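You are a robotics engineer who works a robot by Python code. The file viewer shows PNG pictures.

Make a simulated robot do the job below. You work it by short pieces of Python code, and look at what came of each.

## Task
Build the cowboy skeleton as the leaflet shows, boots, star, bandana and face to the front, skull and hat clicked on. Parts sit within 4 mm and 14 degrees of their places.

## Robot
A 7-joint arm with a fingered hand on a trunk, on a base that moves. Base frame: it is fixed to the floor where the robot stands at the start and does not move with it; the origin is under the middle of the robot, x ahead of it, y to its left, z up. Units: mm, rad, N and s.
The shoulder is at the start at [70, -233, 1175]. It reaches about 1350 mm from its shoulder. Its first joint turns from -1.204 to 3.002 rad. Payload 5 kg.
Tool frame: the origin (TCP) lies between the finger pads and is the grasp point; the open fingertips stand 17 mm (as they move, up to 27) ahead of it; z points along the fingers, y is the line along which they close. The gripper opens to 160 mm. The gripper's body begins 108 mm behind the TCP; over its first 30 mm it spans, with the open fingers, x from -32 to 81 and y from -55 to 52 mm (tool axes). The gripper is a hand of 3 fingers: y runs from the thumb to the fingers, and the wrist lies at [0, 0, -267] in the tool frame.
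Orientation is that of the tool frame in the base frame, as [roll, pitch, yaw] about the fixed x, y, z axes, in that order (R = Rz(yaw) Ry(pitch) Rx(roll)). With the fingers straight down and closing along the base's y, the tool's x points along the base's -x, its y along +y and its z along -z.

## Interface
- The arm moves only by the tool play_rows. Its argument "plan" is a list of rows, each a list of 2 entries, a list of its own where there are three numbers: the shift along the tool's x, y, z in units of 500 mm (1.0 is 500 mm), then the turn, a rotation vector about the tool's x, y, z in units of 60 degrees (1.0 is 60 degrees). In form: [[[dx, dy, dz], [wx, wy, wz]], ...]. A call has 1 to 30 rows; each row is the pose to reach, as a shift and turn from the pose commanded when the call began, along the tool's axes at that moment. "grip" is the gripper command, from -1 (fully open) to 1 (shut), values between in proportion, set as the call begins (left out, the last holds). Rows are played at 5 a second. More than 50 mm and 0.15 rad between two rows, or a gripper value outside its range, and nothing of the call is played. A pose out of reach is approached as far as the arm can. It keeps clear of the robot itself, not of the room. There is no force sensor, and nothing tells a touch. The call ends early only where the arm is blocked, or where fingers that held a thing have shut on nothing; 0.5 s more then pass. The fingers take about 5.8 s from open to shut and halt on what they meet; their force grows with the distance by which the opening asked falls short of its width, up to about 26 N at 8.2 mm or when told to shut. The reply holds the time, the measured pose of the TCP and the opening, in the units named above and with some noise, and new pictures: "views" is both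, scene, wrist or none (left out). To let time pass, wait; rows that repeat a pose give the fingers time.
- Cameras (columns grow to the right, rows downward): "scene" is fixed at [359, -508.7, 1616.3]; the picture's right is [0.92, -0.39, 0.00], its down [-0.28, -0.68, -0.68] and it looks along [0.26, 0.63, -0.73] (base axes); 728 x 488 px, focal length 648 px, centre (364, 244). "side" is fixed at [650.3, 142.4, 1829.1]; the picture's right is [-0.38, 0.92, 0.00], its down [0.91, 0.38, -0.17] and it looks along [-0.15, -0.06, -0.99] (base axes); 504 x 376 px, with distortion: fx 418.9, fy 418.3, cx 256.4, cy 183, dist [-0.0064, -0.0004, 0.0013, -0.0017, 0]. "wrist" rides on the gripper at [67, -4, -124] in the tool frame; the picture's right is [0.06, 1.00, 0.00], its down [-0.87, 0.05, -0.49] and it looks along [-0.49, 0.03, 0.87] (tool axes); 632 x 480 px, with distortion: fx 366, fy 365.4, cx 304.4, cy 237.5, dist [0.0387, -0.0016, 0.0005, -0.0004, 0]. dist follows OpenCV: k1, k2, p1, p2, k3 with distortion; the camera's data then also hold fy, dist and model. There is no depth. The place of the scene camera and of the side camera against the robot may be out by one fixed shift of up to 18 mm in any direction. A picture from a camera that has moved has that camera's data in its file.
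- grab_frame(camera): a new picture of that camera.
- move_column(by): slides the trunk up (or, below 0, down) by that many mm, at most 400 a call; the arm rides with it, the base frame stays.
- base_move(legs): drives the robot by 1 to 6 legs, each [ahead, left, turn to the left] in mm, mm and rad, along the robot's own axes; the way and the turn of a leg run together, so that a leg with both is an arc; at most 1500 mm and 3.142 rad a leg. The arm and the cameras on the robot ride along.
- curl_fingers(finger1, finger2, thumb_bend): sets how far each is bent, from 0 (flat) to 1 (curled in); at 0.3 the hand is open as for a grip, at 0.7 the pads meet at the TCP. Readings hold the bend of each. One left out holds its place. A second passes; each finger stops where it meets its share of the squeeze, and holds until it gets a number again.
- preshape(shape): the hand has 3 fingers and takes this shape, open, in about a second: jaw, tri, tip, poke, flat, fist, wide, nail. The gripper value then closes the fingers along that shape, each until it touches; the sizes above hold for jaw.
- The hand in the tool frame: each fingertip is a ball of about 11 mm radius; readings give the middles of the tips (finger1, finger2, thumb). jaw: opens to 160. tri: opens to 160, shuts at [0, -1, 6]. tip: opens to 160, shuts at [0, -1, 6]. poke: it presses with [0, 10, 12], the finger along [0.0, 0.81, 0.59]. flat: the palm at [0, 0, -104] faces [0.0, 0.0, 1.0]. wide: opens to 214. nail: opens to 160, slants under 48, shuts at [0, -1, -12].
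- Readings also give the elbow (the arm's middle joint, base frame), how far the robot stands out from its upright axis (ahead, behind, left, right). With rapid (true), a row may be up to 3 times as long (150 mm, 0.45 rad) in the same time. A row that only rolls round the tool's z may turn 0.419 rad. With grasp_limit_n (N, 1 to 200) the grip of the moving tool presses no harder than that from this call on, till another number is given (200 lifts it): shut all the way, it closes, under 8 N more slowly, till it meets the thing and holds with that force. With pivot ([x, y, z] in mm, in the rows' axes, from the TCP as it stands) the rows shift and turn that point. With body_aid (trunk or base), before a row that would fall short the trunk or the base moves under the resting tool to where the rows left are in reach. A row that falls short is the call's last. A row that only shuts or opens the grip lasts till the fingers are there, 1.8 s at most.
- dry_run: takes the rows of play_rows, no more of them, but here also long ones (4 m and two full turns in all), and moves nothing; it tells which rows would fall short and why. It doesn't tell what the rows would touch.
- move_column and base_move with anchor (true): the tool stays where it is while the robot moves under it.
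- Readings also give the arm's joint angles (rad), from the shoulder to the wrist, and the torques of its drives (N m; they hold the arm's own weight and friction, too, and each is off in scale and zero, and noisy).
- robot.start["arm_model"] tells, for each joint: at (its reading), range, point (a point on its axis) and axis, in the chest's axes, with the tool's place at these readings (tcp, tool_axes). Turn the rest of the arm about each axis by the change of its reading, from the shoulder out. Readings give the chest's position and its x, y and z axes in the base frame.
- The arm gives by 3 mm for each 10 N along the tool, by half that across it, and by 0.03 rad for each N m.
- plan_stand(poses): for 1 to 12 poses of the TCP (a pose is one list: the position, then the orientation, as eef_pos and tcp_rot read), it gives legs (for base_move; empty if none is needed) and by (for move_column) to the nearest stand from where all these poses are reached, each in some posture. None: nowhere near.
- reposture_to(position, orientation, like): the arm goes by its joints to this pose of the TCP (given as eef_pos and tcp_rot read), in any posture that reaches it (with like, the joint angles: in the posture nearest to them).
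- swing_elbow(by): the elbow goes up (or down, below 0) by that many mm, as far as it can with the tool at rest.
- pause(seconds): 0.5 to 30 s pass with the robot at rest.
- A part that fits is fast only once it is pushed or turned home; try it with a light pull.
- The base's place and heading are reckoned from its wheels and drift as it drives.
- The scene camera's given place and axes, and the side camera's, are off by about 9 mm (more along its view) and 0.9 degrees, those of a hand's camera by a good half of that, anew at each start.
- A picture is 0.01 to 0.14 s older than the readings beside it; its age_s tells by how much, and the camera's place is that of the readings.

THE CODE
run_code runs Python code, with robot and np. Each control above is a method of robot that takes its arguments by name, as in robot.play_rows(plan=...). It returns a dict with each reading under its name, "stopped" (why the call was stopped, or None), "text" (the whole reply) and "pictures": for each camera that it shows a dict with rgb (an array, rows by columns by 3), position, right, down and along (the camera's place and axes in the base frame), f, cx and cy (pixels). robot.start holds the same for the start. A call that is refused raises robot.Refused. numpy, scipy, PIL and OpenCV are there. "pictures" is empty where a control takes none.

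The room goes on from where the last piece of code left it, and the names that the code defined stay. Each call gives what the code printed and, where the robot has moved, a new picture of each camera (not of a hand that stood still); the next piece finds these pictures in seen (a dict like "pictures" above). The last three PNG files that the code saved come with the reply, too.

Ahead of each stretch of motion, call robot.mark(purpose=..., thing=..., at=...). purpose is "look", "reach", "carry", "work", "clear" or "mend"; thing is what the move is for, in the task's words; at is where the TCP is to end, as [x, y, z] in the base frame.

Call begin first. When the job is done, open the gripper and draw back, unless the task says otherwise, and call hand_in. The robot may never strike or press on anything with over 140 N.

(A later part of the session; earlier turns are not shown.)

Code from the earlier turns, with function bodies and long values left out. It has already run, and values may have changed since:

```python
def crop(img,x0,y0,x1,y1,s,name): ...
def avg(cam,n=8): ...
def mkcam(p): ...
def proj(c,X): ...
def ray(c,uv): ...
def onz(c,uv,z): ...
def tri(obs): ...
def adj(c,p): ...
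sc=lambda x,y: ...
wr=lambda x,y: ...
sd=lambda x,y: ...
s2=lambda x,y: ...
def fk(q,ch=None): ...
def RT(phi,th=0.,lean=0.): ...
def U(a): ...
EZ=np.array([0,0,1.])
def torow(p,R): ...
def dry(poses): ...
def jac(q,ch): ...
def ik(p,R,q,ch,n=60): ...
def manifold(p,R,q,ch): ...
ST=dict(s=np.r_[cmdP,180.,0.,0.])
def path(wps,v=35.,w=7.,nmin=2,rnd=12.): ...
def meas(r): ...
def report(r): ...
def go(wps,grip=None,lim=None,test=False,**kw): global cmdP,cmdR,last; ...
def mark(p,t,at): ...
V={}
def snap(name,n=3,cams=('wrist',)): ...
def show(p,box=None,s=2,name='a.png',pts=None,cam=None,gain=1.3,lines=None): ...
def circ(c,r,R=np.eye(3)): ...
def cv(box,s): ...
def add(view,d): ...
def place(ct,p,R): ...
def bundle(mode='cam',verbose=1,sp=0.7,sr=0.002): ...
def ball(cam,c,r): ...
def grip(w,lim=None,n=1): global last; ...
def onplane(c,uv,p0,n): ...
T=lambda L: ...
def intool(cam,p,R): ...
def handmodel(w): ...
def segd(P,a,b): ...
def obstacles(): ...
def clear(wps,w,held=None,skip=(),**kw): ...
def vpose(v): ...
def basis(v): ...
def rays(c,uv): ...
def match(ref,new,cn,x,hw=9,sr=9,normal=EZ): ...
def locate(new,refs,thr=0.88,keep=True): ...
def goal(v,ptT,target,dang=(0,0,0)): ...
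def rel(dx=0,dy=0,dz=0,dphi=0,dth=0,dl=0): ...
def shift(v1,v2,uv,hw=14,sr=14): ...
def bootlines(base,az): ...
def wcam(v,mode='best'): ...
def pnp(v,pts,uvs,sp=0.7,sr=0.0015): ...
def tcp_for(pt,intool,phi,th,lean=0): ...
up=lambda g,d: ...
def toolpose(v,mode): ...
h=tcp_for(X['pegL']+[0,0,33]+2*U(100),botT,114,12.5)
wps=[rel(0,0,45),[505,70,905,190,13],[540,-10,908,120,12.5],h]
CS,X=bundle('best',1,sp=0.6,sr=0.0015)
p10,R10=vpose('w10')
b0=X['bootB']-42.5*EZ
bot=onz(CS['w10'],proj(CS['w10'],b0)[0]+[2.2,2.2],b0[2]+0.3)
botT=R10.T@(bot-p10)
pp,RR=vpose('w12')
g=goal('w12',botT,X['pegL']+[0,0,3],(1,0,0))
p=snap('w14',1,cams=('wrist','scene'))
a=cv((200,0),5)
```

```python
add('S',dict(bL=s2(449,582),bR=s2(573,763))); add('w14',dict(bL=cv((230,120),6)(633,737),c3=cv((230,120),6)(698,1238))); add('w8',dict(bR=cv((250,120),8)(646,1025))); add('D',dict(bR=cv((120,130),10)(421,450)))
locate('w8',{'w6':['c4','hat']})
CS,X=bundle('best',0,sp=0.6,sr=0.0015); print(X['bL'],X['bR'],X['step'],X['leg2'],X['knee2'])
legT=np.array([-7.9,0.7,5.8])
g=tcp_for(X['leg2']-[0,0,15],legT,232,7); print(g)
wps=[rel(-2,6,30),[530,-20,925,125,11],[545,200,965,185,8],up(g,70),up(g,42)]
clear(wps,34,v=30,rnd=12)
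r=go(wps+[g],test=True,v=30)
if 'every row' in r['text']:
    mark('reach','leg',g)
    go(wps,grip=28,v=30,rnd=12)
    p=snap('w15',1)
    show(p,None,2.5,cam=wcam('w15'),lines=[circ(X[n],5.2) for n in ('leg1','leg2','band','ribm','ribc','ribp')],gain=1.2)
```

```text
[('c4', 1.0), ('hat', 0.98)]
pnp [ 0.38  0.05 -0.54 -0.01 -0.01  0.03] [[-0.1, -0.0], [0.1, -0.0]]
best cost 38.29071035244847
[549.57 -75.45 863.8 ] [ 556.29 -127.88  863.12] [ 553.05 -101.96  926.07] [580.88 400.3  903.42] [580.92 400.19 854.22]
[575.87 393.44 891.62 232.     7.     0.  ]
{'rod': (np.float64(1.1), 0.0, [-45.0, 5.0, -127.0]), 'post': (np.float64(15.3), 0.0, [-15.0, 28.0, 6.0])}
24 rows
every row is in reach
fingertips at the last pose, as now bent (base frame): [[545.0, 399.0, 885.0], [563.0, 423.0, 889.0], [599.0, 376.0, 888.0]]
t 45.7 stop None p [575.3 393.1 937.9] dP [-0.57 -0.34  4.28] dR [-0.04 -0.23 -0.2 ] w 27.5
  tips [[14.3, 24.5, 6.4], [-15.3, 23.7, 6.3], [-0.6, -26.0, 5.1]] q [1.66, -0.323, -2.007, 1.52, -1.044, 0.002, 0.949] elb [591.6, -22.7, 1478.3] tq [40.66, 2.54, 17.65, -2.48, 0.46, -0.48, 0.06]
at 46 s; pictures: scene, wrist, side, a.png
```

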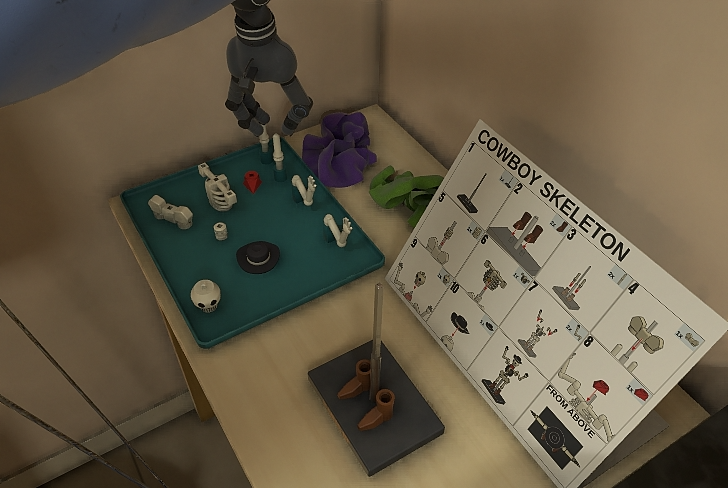

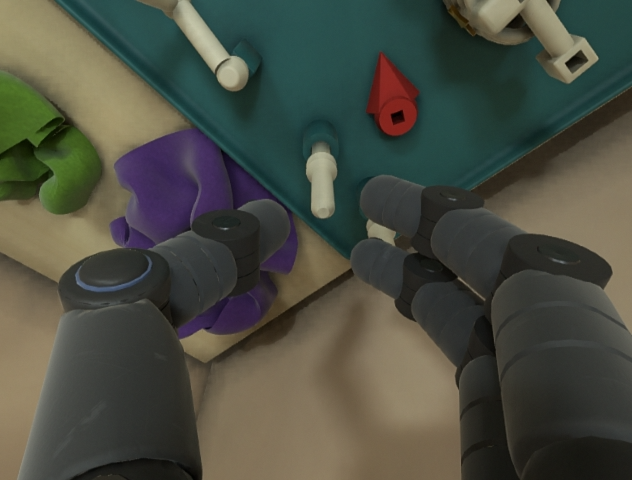

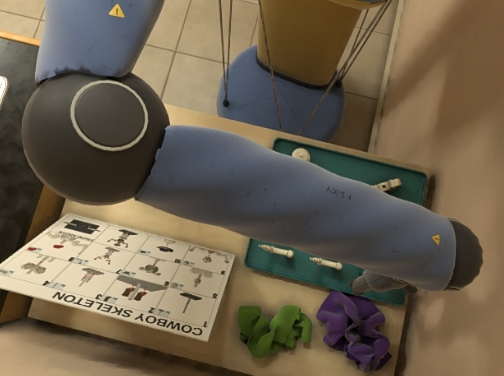

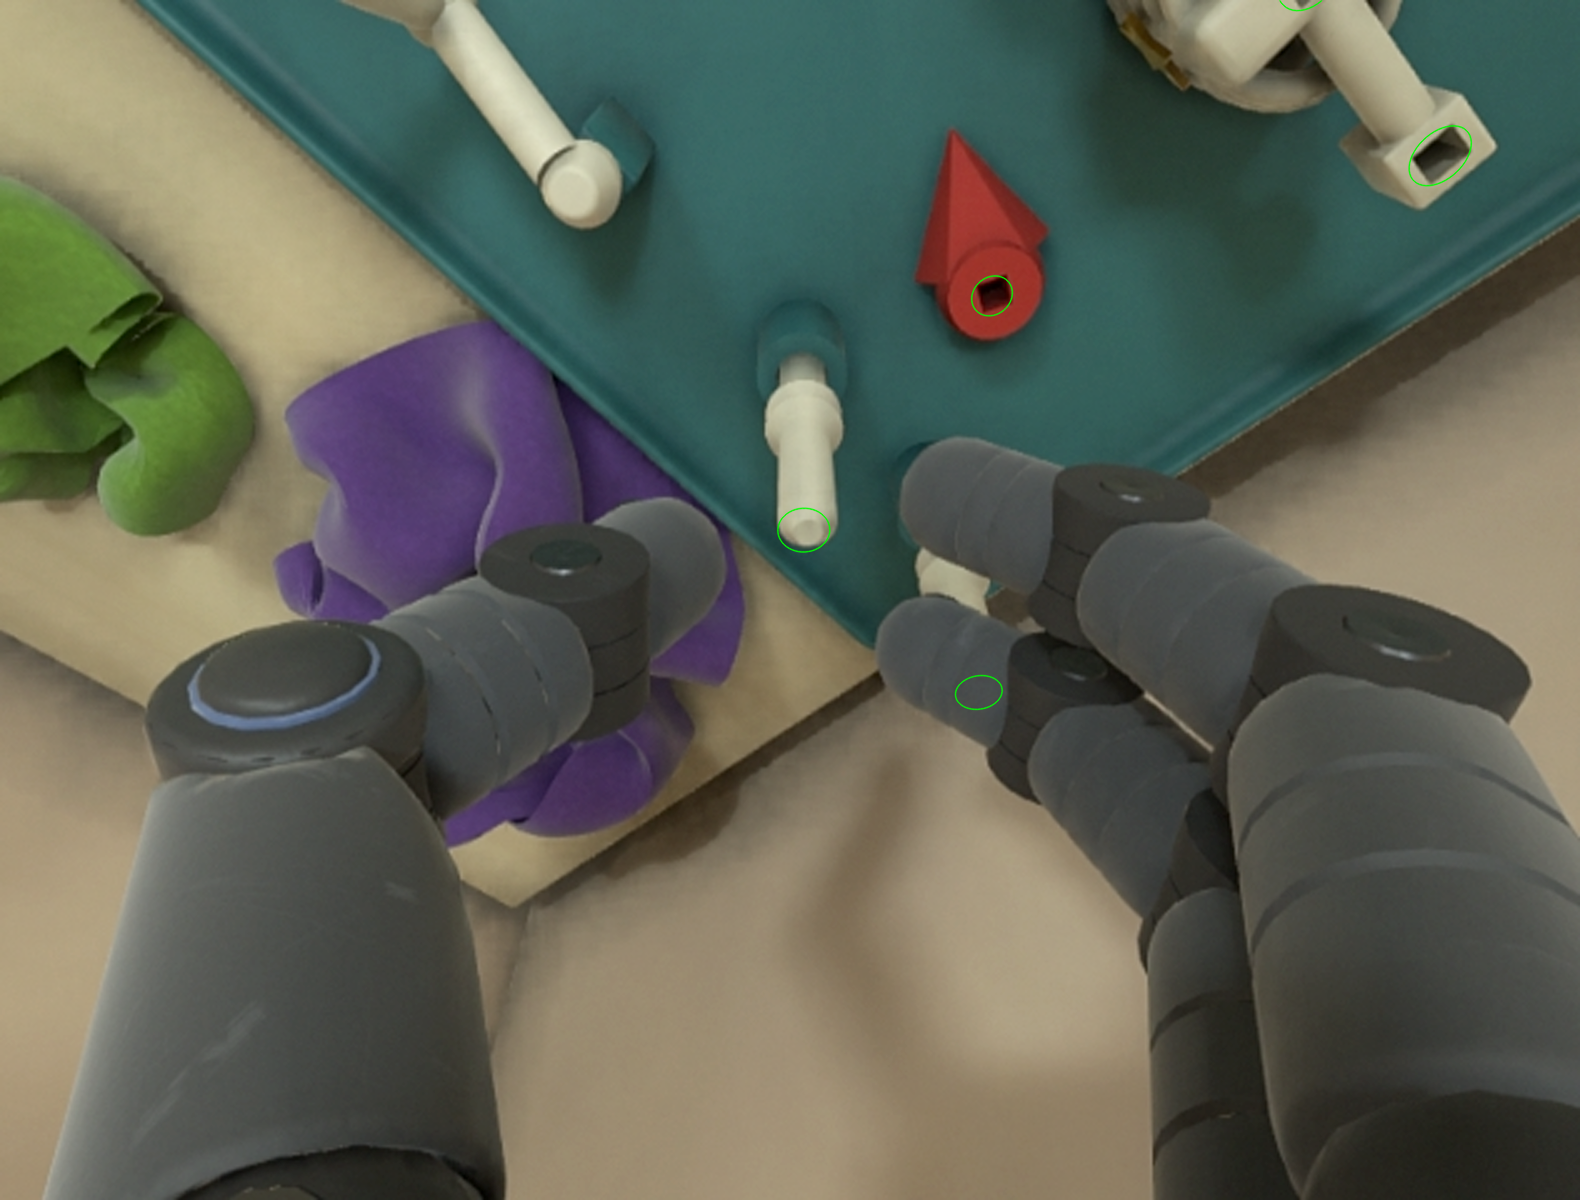

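```python
a=cv((0,0),2.5)
add('w15',dict(leg2=a(808,531),band=a(993,293),bandtip=a(952,127),ribp=a(1441,154)))
CS,X=bundle('best',0,sp=0.6,sr=0.0015); print(X['leg2'],X['knee2'],vpose('w15')[0]-ST['s'][:3])
legT=np.array([-7.9,1.2,5.8])
g=goal('w15',legT,X['leg2']-[0,0,15]); print(g)
go([g],v=12)
p=snap('w16',1)
locate('w16',{'w15':['leg2','band','ribp','bandtip']})
pp,RR=vpose('w16'); e=RR.T@(X['leg2']-[0,0,15]-pp); print(e)
if np.linalg.norm(e[:2]-legT[:2])<1.3:
    grip(0,6)
    p=snap('w17',1,cams=('wrist','scene'))
    show(V['w17'],(230,120,410,300),6,'b.png',cam=CS['w16'],lines=[circ(X['leg2'],2.5),circ(X['knee2'],7.7)],gain=1.2)
show(V['w16'],(230,120,410,300),6,cam=CS['w16'],lines=[circ(X['leg2'],2.5),circ(X['knee2'],7.7)],gain=1.2)
```

```text
best cost 41.108899831102335
[580.42 400.6  904.05] [580.56 399.96 854.41] [ 0.5  -0.32  2.52]
[575.56 393.46 891.31 232.     7.     0.  ]
t 47.3 stop None p [576.3 392.5 894.4] dP [ 0.74 -0.96  3.09] dR [ 0.03 -0.14 -0.18] w 27.5
  tips [[14.3, 24.5, 6.4], [-15.3, 23.7, 6.3], [-0.6, -26.0, 5.1]] q [1.534, -0.302, -1.958, 1.47, -1.117, -0.098, 0.871] elb [596.7, -36.7, 1412.2] tq [41.5, -2.24, 17.49, -0.82, 0.53, -0.29, 0.21]
[('leg2', 0.82), ('band', 0.99), ('ribp', 0.0), ('bandtip', 0.99)]
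pnp [ 0.23  0.54  0.23  0.01  0.   -0.02] [[-0.1, 0.1], [0.1, -0.0]]
[-7.29  1.04  5.76]
t 49.1 stop None p [576.3 392.5 894.2] dP [ 0.74 -0.96  2.89] dR [ 0.12 -0.21 -0.18] w 1.4
  tips [[15.0, 6.6, 4.2], [-14.8, 13.1, 6.4], [-0.5, -12.7, 5.1]] q [1.534, -0.302, -1.958, 1.47, -1.115, -0.098, 0.871] elb [596.7, -36.7, 1412.2] tq [42.2, -2.03, 18.44, -0.36, 0.49, -0.41, 0.23]
  bend [0.72, 0.69, 0.69]
at 49 s; pictures: scene, wrist, side, b.png, a.png
```

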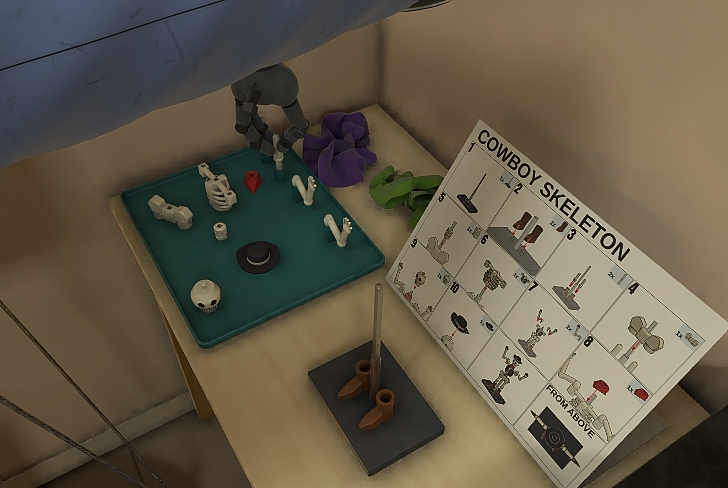

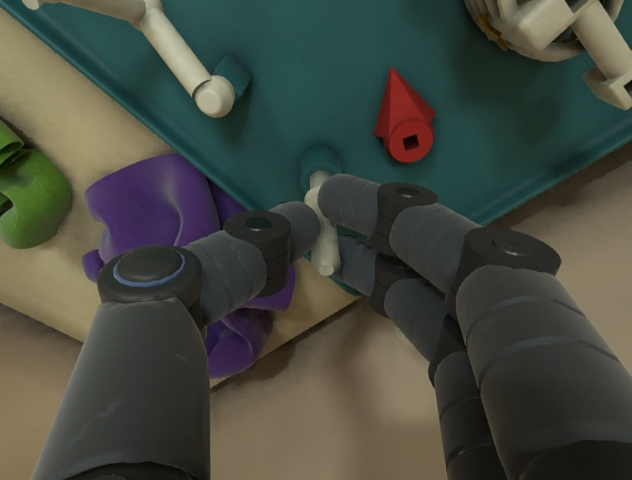

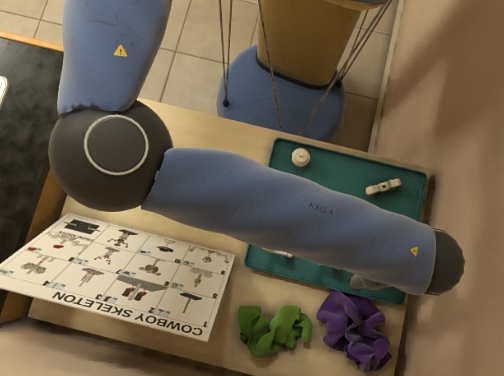

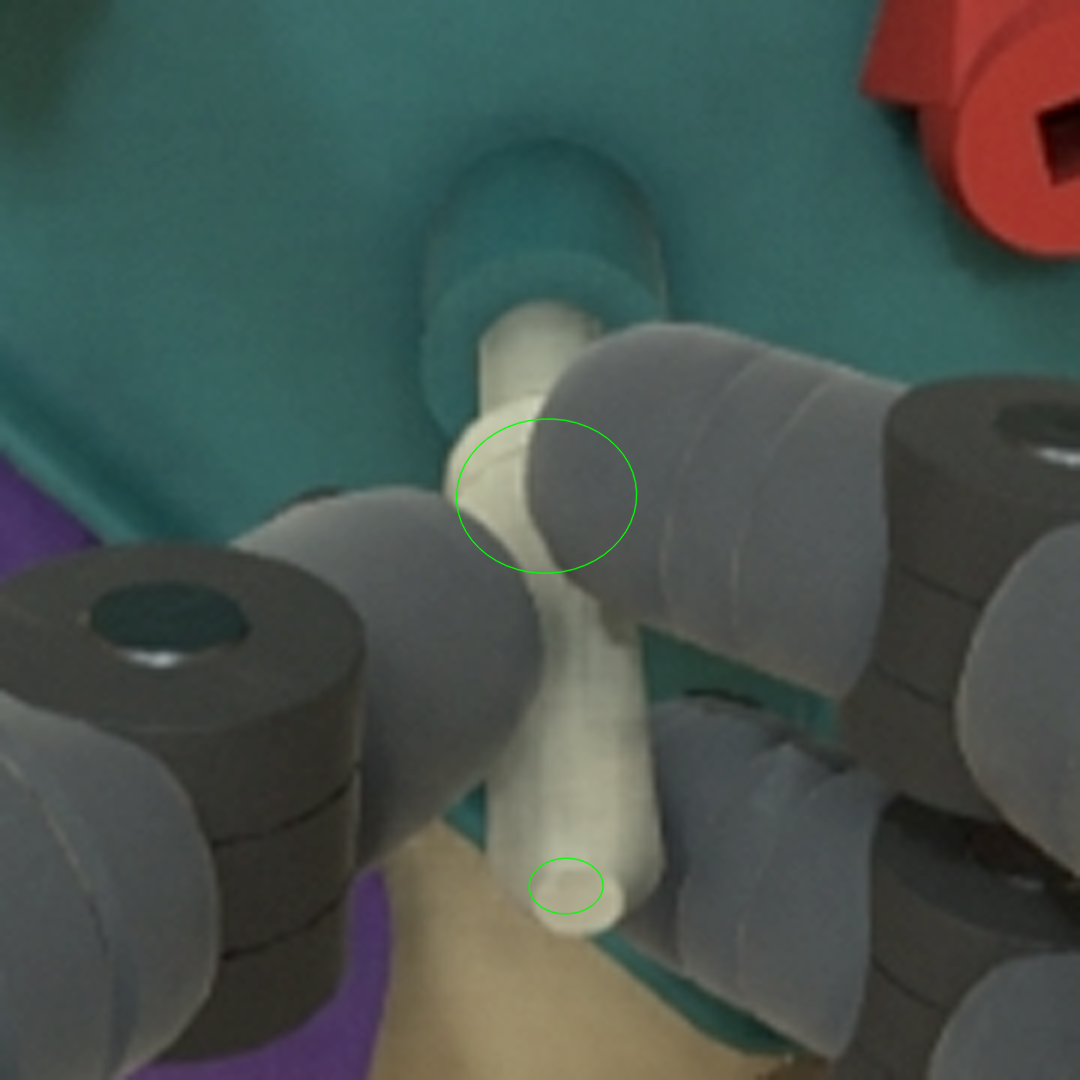

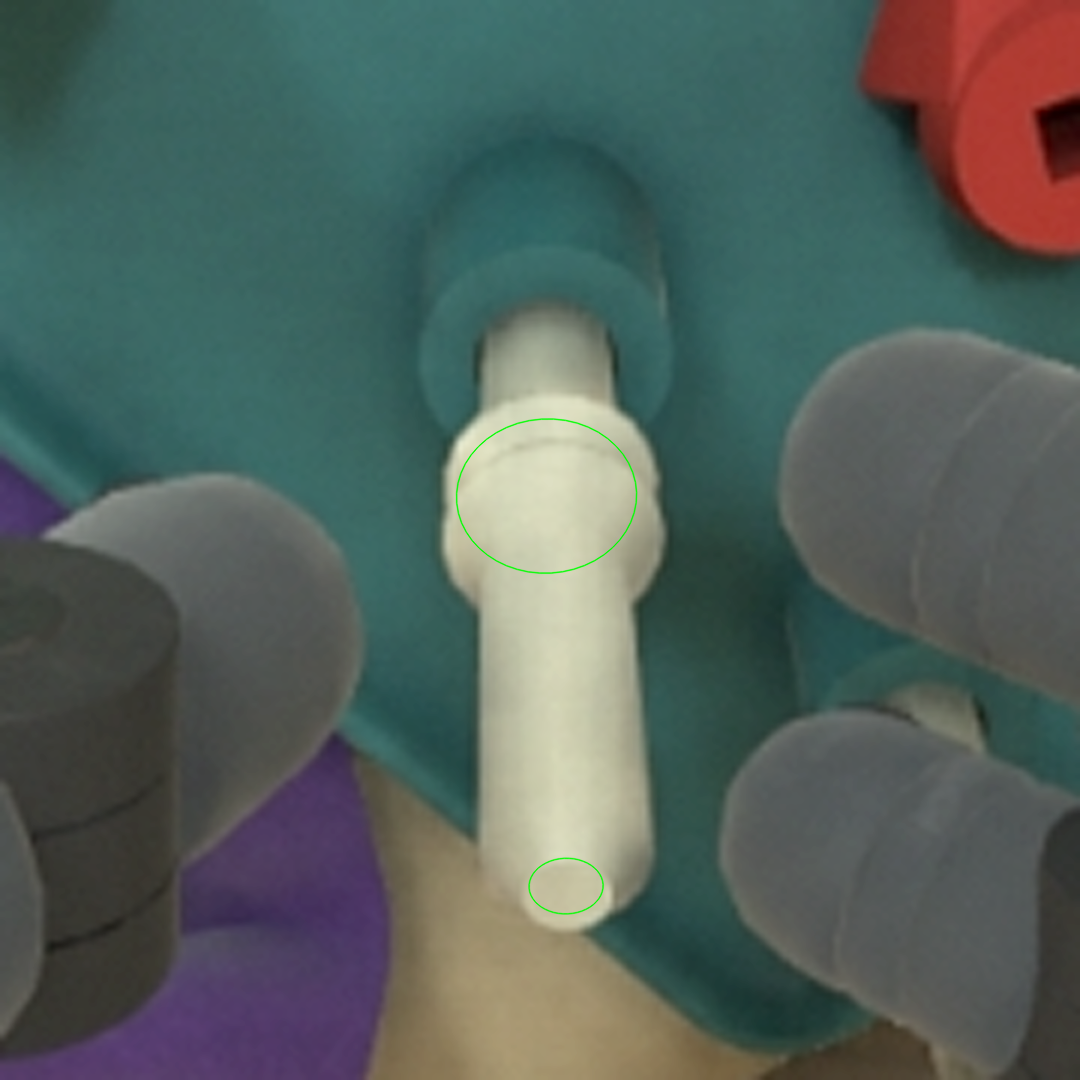

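```python
mark('carry','leg',X['bL']+[0,8,60])
go([rel(0,0,100)],v=11)
p=snap('w18',1,cams=('wrist','scene','side'))
pp,RR=vpose('w16'); ltT=RR.T@(X['leg2']-pp); lbT=RR.T@(X['leg2']-100*EZ-pp)
locate('w18',{'w15':['band','ribp','bandtip']})
pp,RR=vpose('w18')
show(p,(230,120,410,300),6,cam=CS['w18'],lines=[circ(pp+RR@ltT,3),circ(pp+RR@lbT,6)],gain=1.2)
show(V['w18_S'],(230,60,330,190),8,'b.png',cam=CS['S'],lines=[circ(pp+RR@ltT,3),circ(pp+RR@lbT,6)],gain=1.5)
```

```text
t 52.5 stop None p [576.5 394.  992.3] dP [0.94 0.54 0.99] dR [-0.04 -0.23 -0.2 ] w 1.5
  tips [[15.0, 6.6, 4.2], [-14.3, 11.4, 6.7], [-0.5, -12.7, 5.1]] q [1.637, -0.279, -1.852, 1.541, -1.203, -0.03, 0.918] elb [599.9, -44.1, 1478.2] tq [42.16, 1.09, 18.34, -1.52, 0.39, -0.32, 0.21]
[('band', 0.99), ('ribp', 0.99), ('bandtip', 0.99)]
pnp [ 0.04 -0.31 -0.36 -0.01 -0.01  0.01] [[0.0, -0.2], [-0.1, -0.1], [0.1, 0.1]]
at 53 s; pictures: scene, wrist, side, a.png, b.png
```

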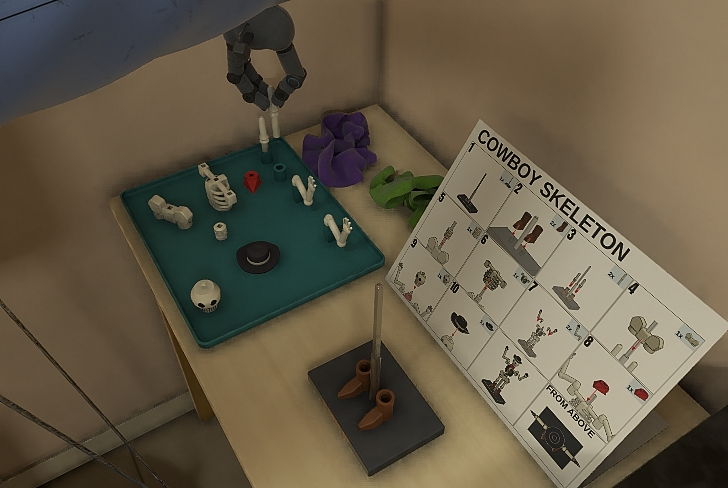

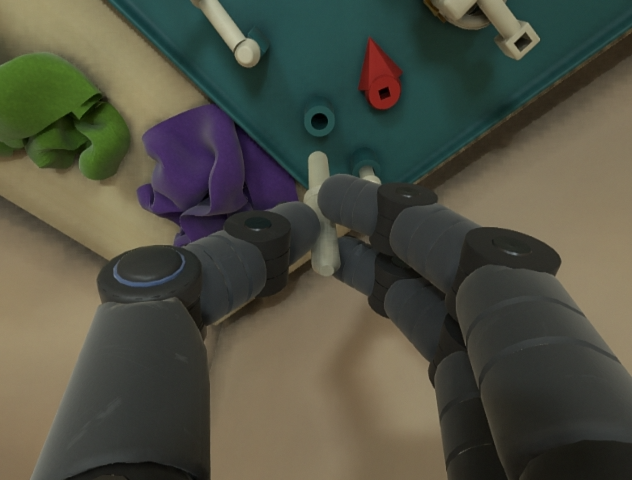

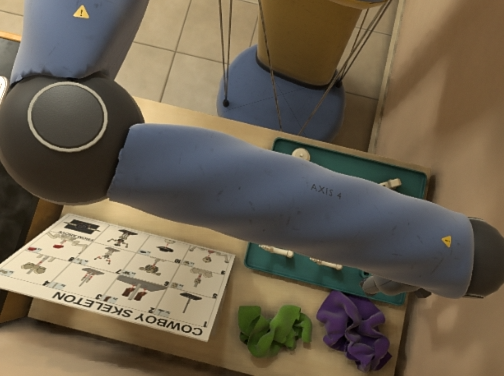

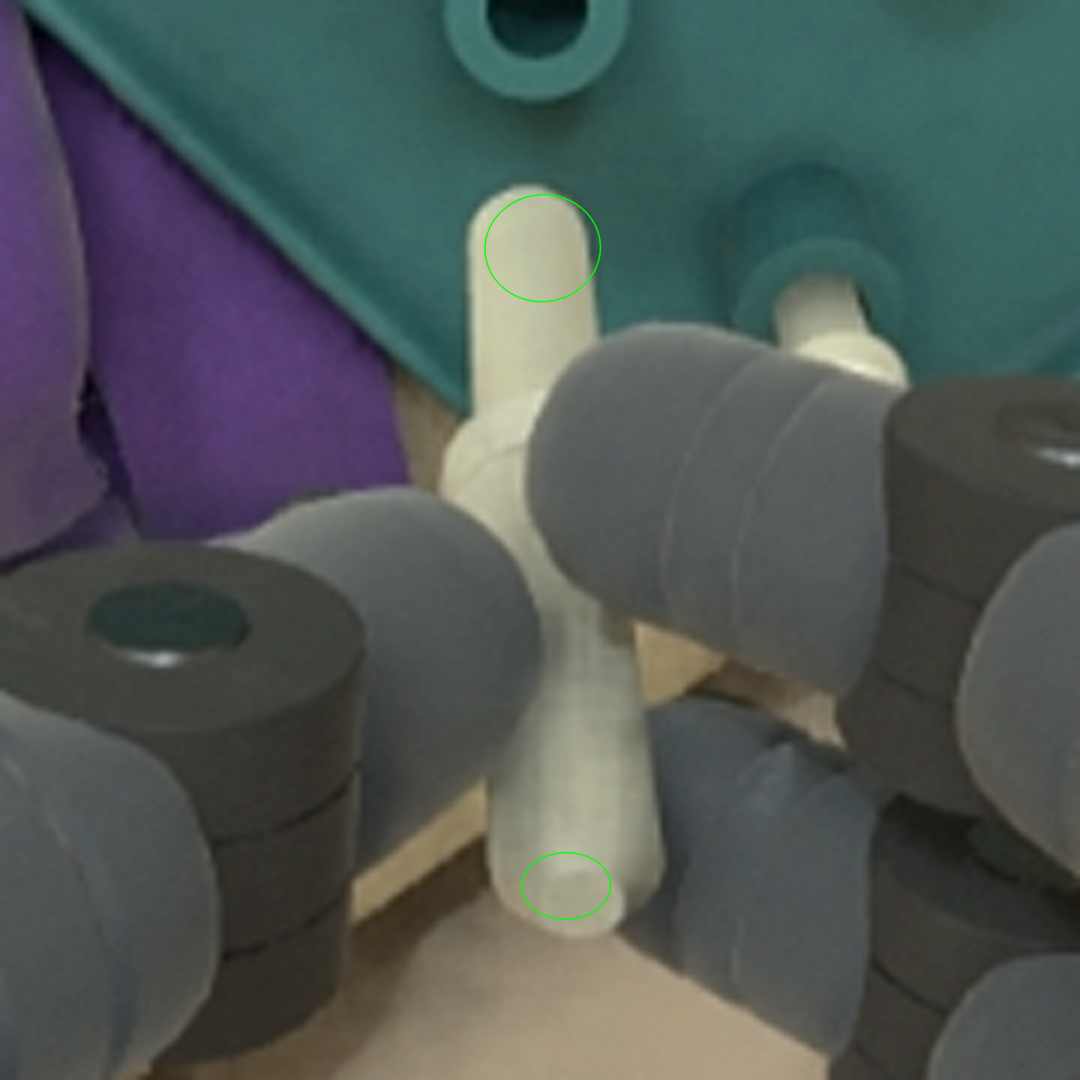

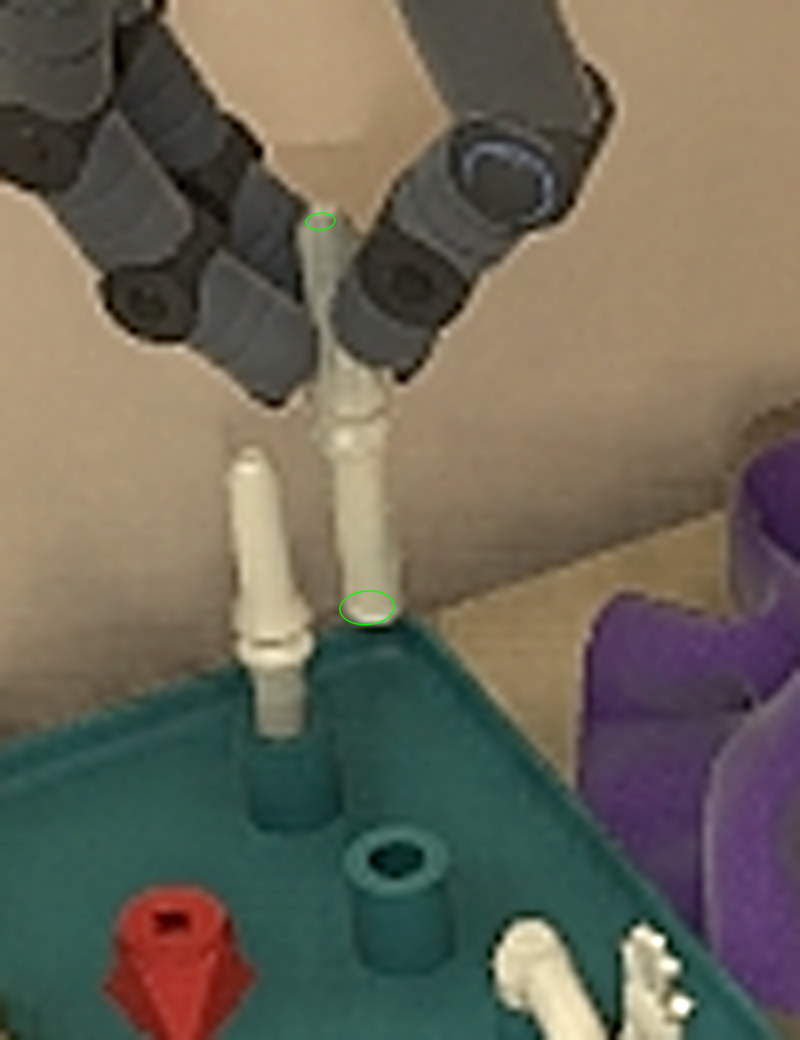

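```python
lbT=lbT+[1.0,-1.3,0]
h=tcp_for(X['bL']+[0,0,24],lbT,119,7)
wps=[[535,300,990,205,7],[530,20,980,128,7],h]
clear(wps,2,v=25,rnd=15)
go(wps,v=25,rnd=15)
p=snap('w19',2,cams=('wrist','scene','side'))
locate('w19',{'w12':['c1','c2','step'],'w14':['bL']},keep=False)
pp,RR=vpose('w19')
show(p,(230,90,410,300),6,cam=CS['w19'],lines=[circ(pp+RR@ltT,3),circ(pp+RR@lbT,6),circ(X['bL'],12)],gain=1.5)
show(V['w19_S'],(310,280,420,420),8,'b.png',cam=CS['S'],lines=[circ(pp+RR@ltT,3),circ(pp+RR@lbT,6)],gain=1.5)
```

```text
{'rod': (np.float64(11.0), 0.99, [-15.0, 12.0, 6.0])}
t 58.1 stop None p [544.7 -67.9 978.4] dP [-1.39  1.22  2.18] dR [-0.08 -0.08 -0.22] w 2.5
  tips [[15.0, 6.6, 4.2], [-14.3, 11.4, 6.7], [0.4, -14.3, 5.6]] q [1.775, 0.342, -2.105, 2.225, -1.206, -0.155, 2.885] elb [604.4, -391.9, 1538.8] tq [41.06, -2.01, 14.19, 0.94, -0.21, -0.27, 0.18]
[('c1', 0.0), ('c2', 0.95), ('step', 0.5), ('bL', 0.81)]
pnp [-0.86  0.21 -0.3   0.    0.03  0.01] [[-0.1, -0.2]]
at 58 s; pictures: scene, wrist, side, a.png, b.png
```

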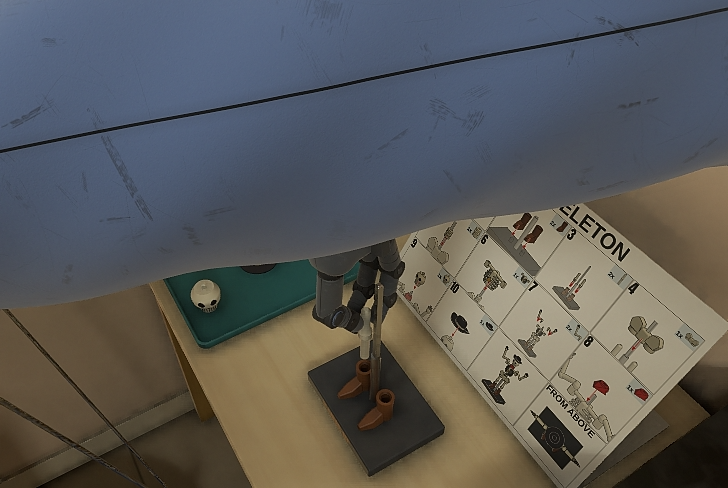

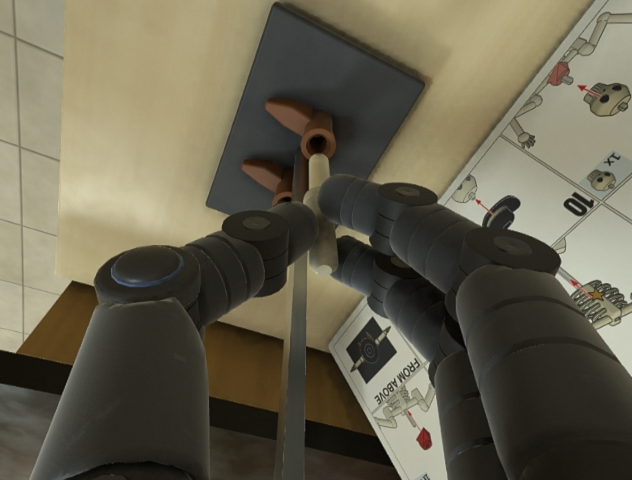

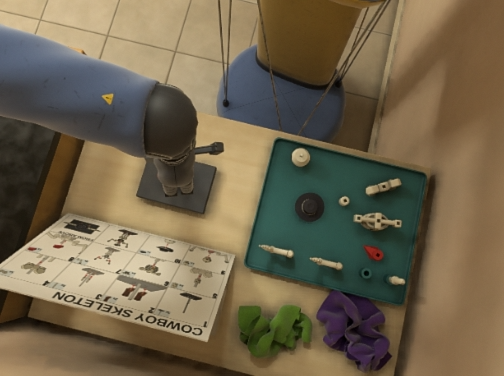

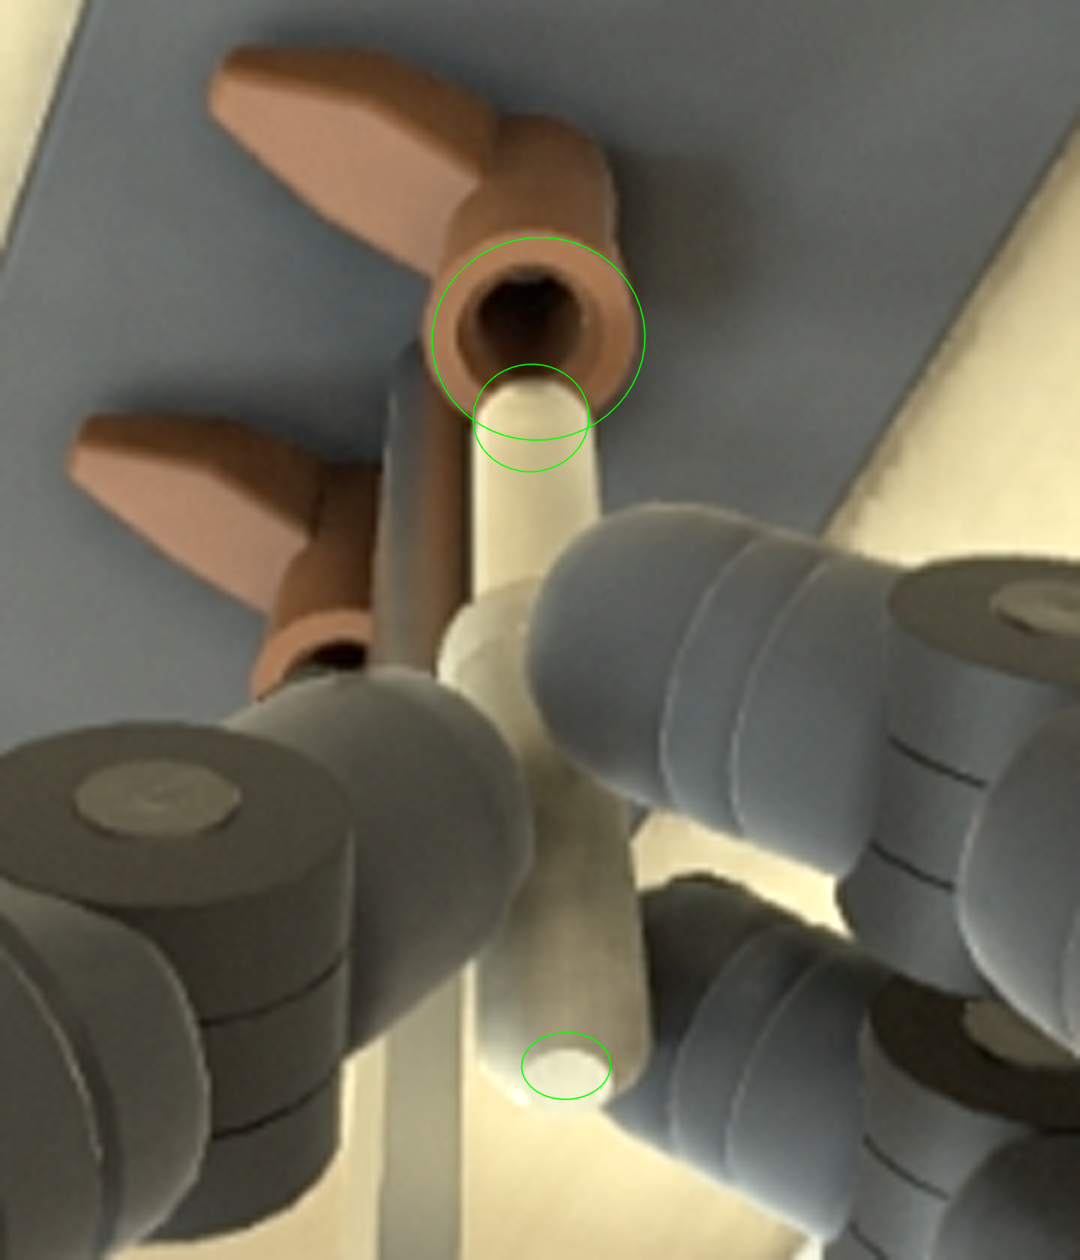

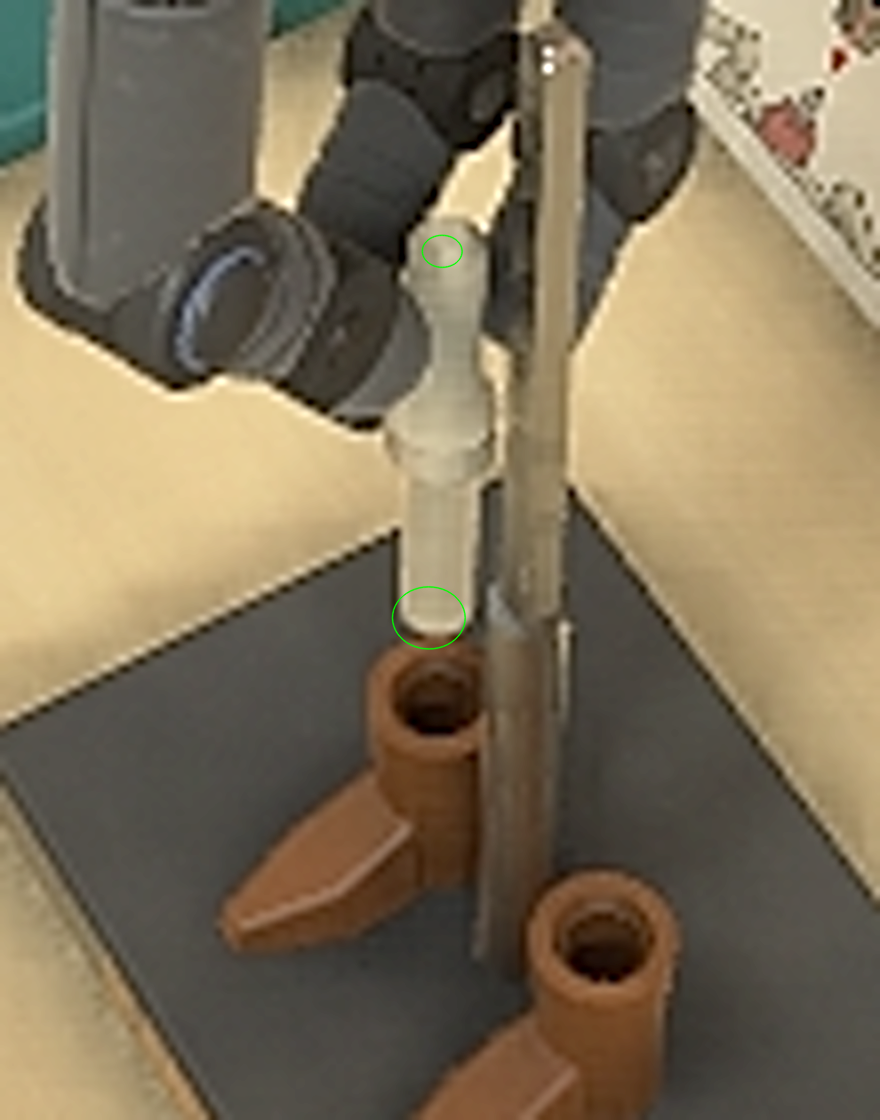

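```python
a=cv((230,90),6);b=cv((310,280),8)
locate('w19',{'w12':['c2']})
add('w19',dict(bL=a(531,333),lb19=a(533,436),lt19=a(563,1083))); add('S',dict(lb19=b(436,601),lt19=b(447,240)))
CS,X=bundle('best',0,sp=0.6,sr=0.0015); print(X['bL'],X['lb19'],X['lt19'],vpose('w19')[0]-ST['s'][:3])
pp,RR=vpose('w19'); lbT=RR.T@(X['lb19']-pp)
g=goal('w19',lbT,X['bL']+[0,0,9]); print(g-ST['s'])
if np.linalg.norm((g-ST['s'])[:2])<3.5:
    go([up(g,5),g,up(g,-16)],v=6,rnd=2)
    p=snap('w20',1,cams=('wrist','scene'))
    print(shift('w19','w20',(324,266),hw=10))
    show(p,(230,90,410,300),6,gain=1.5)
    show(V['w20_S'],(310,280,420,420),8,'b.png',gain=1.5)
```

```text
[('c2', 0.95)]
pnp [-0.86  0.21 -0.3   0.    0.03  0.01] [[-0.1, -0.2]]
best cost 42.68096791461441
[549.41 -75.39 863.77] [548.82 -74.86 892.11] [549.76 -75.19 990.23] [-0.73  0.35  1.79]
[  0.59  -0.53 -19.34   0.     0.     0.  ]
t 60.3 stop None p [546.2 -70.1 943.1] dP [-0.48 -0.46  2.22] dR [-0.08 -0.08 -0.22] w 2.5
  tips [[15.0, 6.6, 4.2], [-14.3, 11.4, 6.7], [0.4, -14.3, 5.6]] q [1.717, 0.337, -2.129, 2.189, -1.192, -0.208, 2.861] elb [607.4, -387.1, 1511.5] tq [41.08, -2.27, 14.92, 2.11, -0.19, -0.24, 0.32]
(array([0., 0.]), 1.0)
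at 60 s; pictures: scene, wrist, side, a.png, b.png
```

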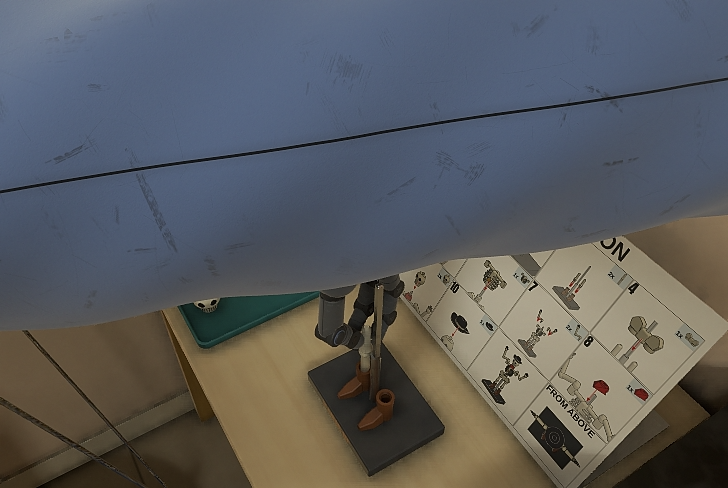

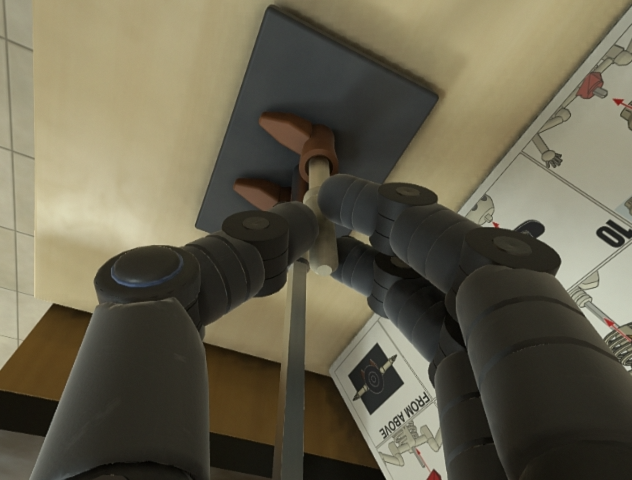

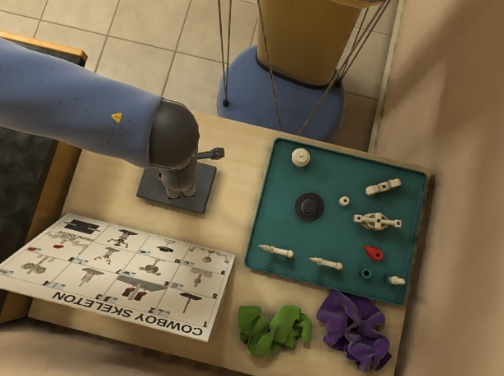

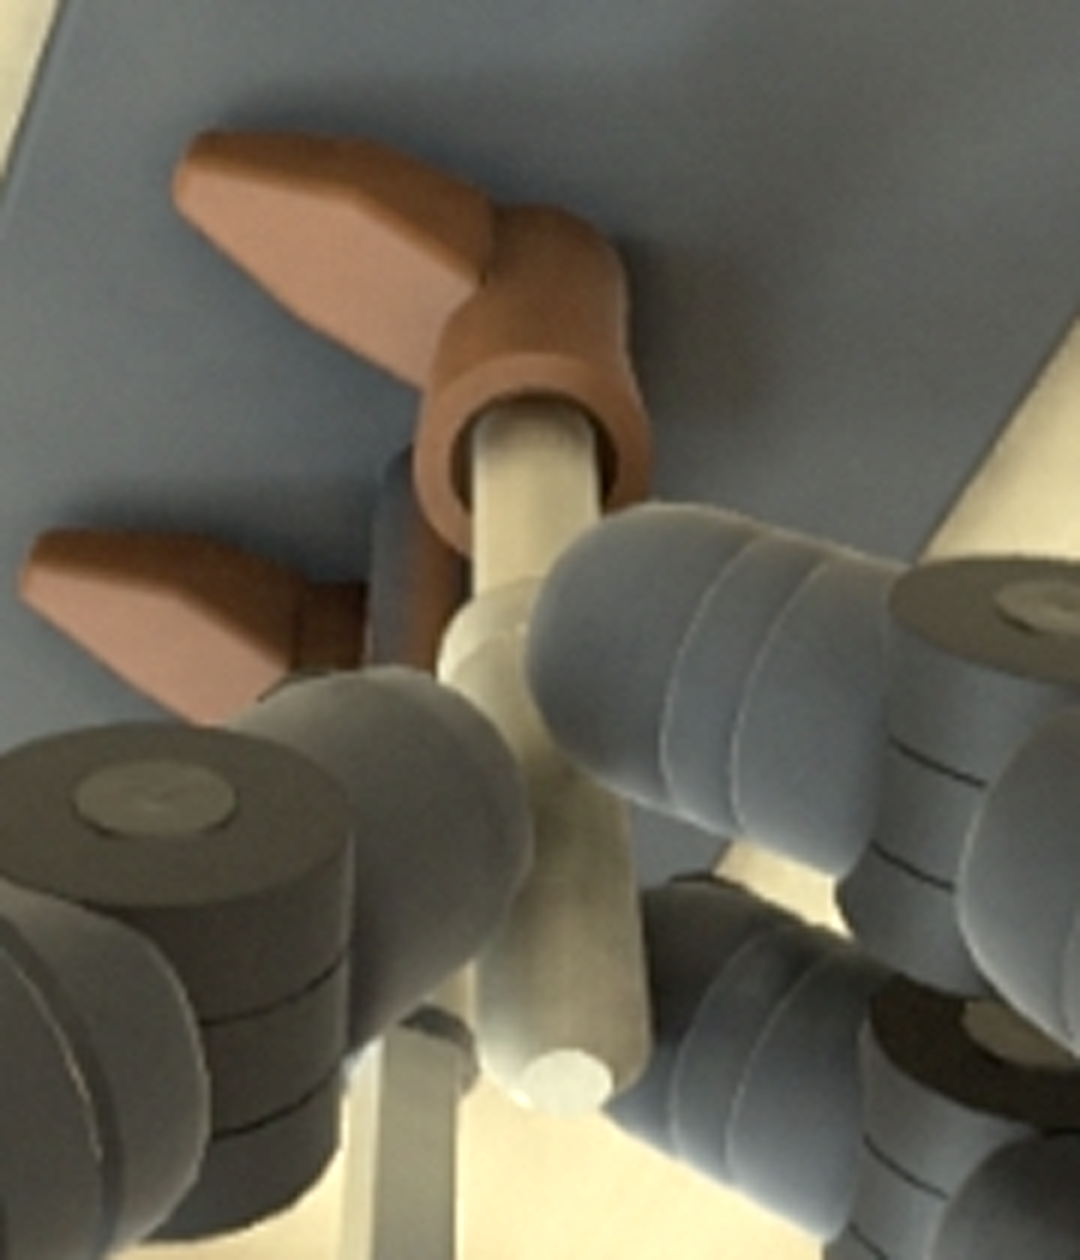

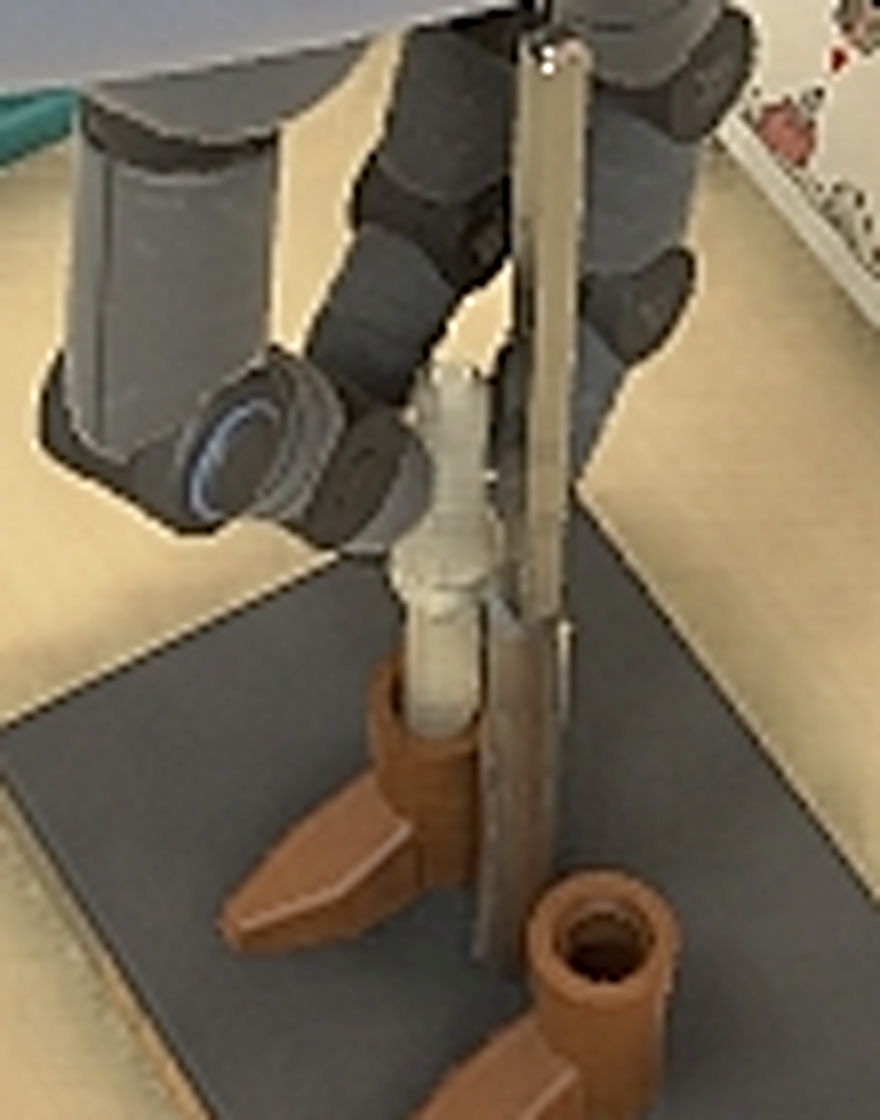

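```python
go([rel(-0.3,0,-17)],v=5)
p=snap('w21',1,cams=('wrist','scene'))
print(shift('w19','w21',(324,266),hw=10))
locate('w21',{'w19':['c2']},keep=False); pp,RR=vpose('w21'); print(pp-ST['s'][:3],pp+RR@lbT)
show(p,(230,90,410,300),6,gain=1.5)
```

```text
t 62.0 stop None p [544.6 -69.4 926. ] dP [-1.78  0.24  2.12] dR [ 0.1  -0.05 -0.04] w 2.5
  tips [[15.0, 6.6, 4.2], [-14.3, 11.4, 6.7], [0.4, -14.3, 5.6]] q [1.698, 0.33, -2.15, 2.173, -1.175, -0.232, 2.85] elb [610.3, -384.2, 1500.9] tq [41.29, -1.36, 13.82, 1.72, -0.17, -0.19, 0.14]
(array([ 0.25, -1.  ]), 0.92)
[('c2', 0.97)]
pnp [-0.16 -0.53 -0.04 -0.01  0.01 -0.  ] [[-0.1, 0.0]]
[-0.76 -0.57  1.67] [549.06 -76.05 839.62]
at 62 s; pictures: scene, wrist, side, a.png
```

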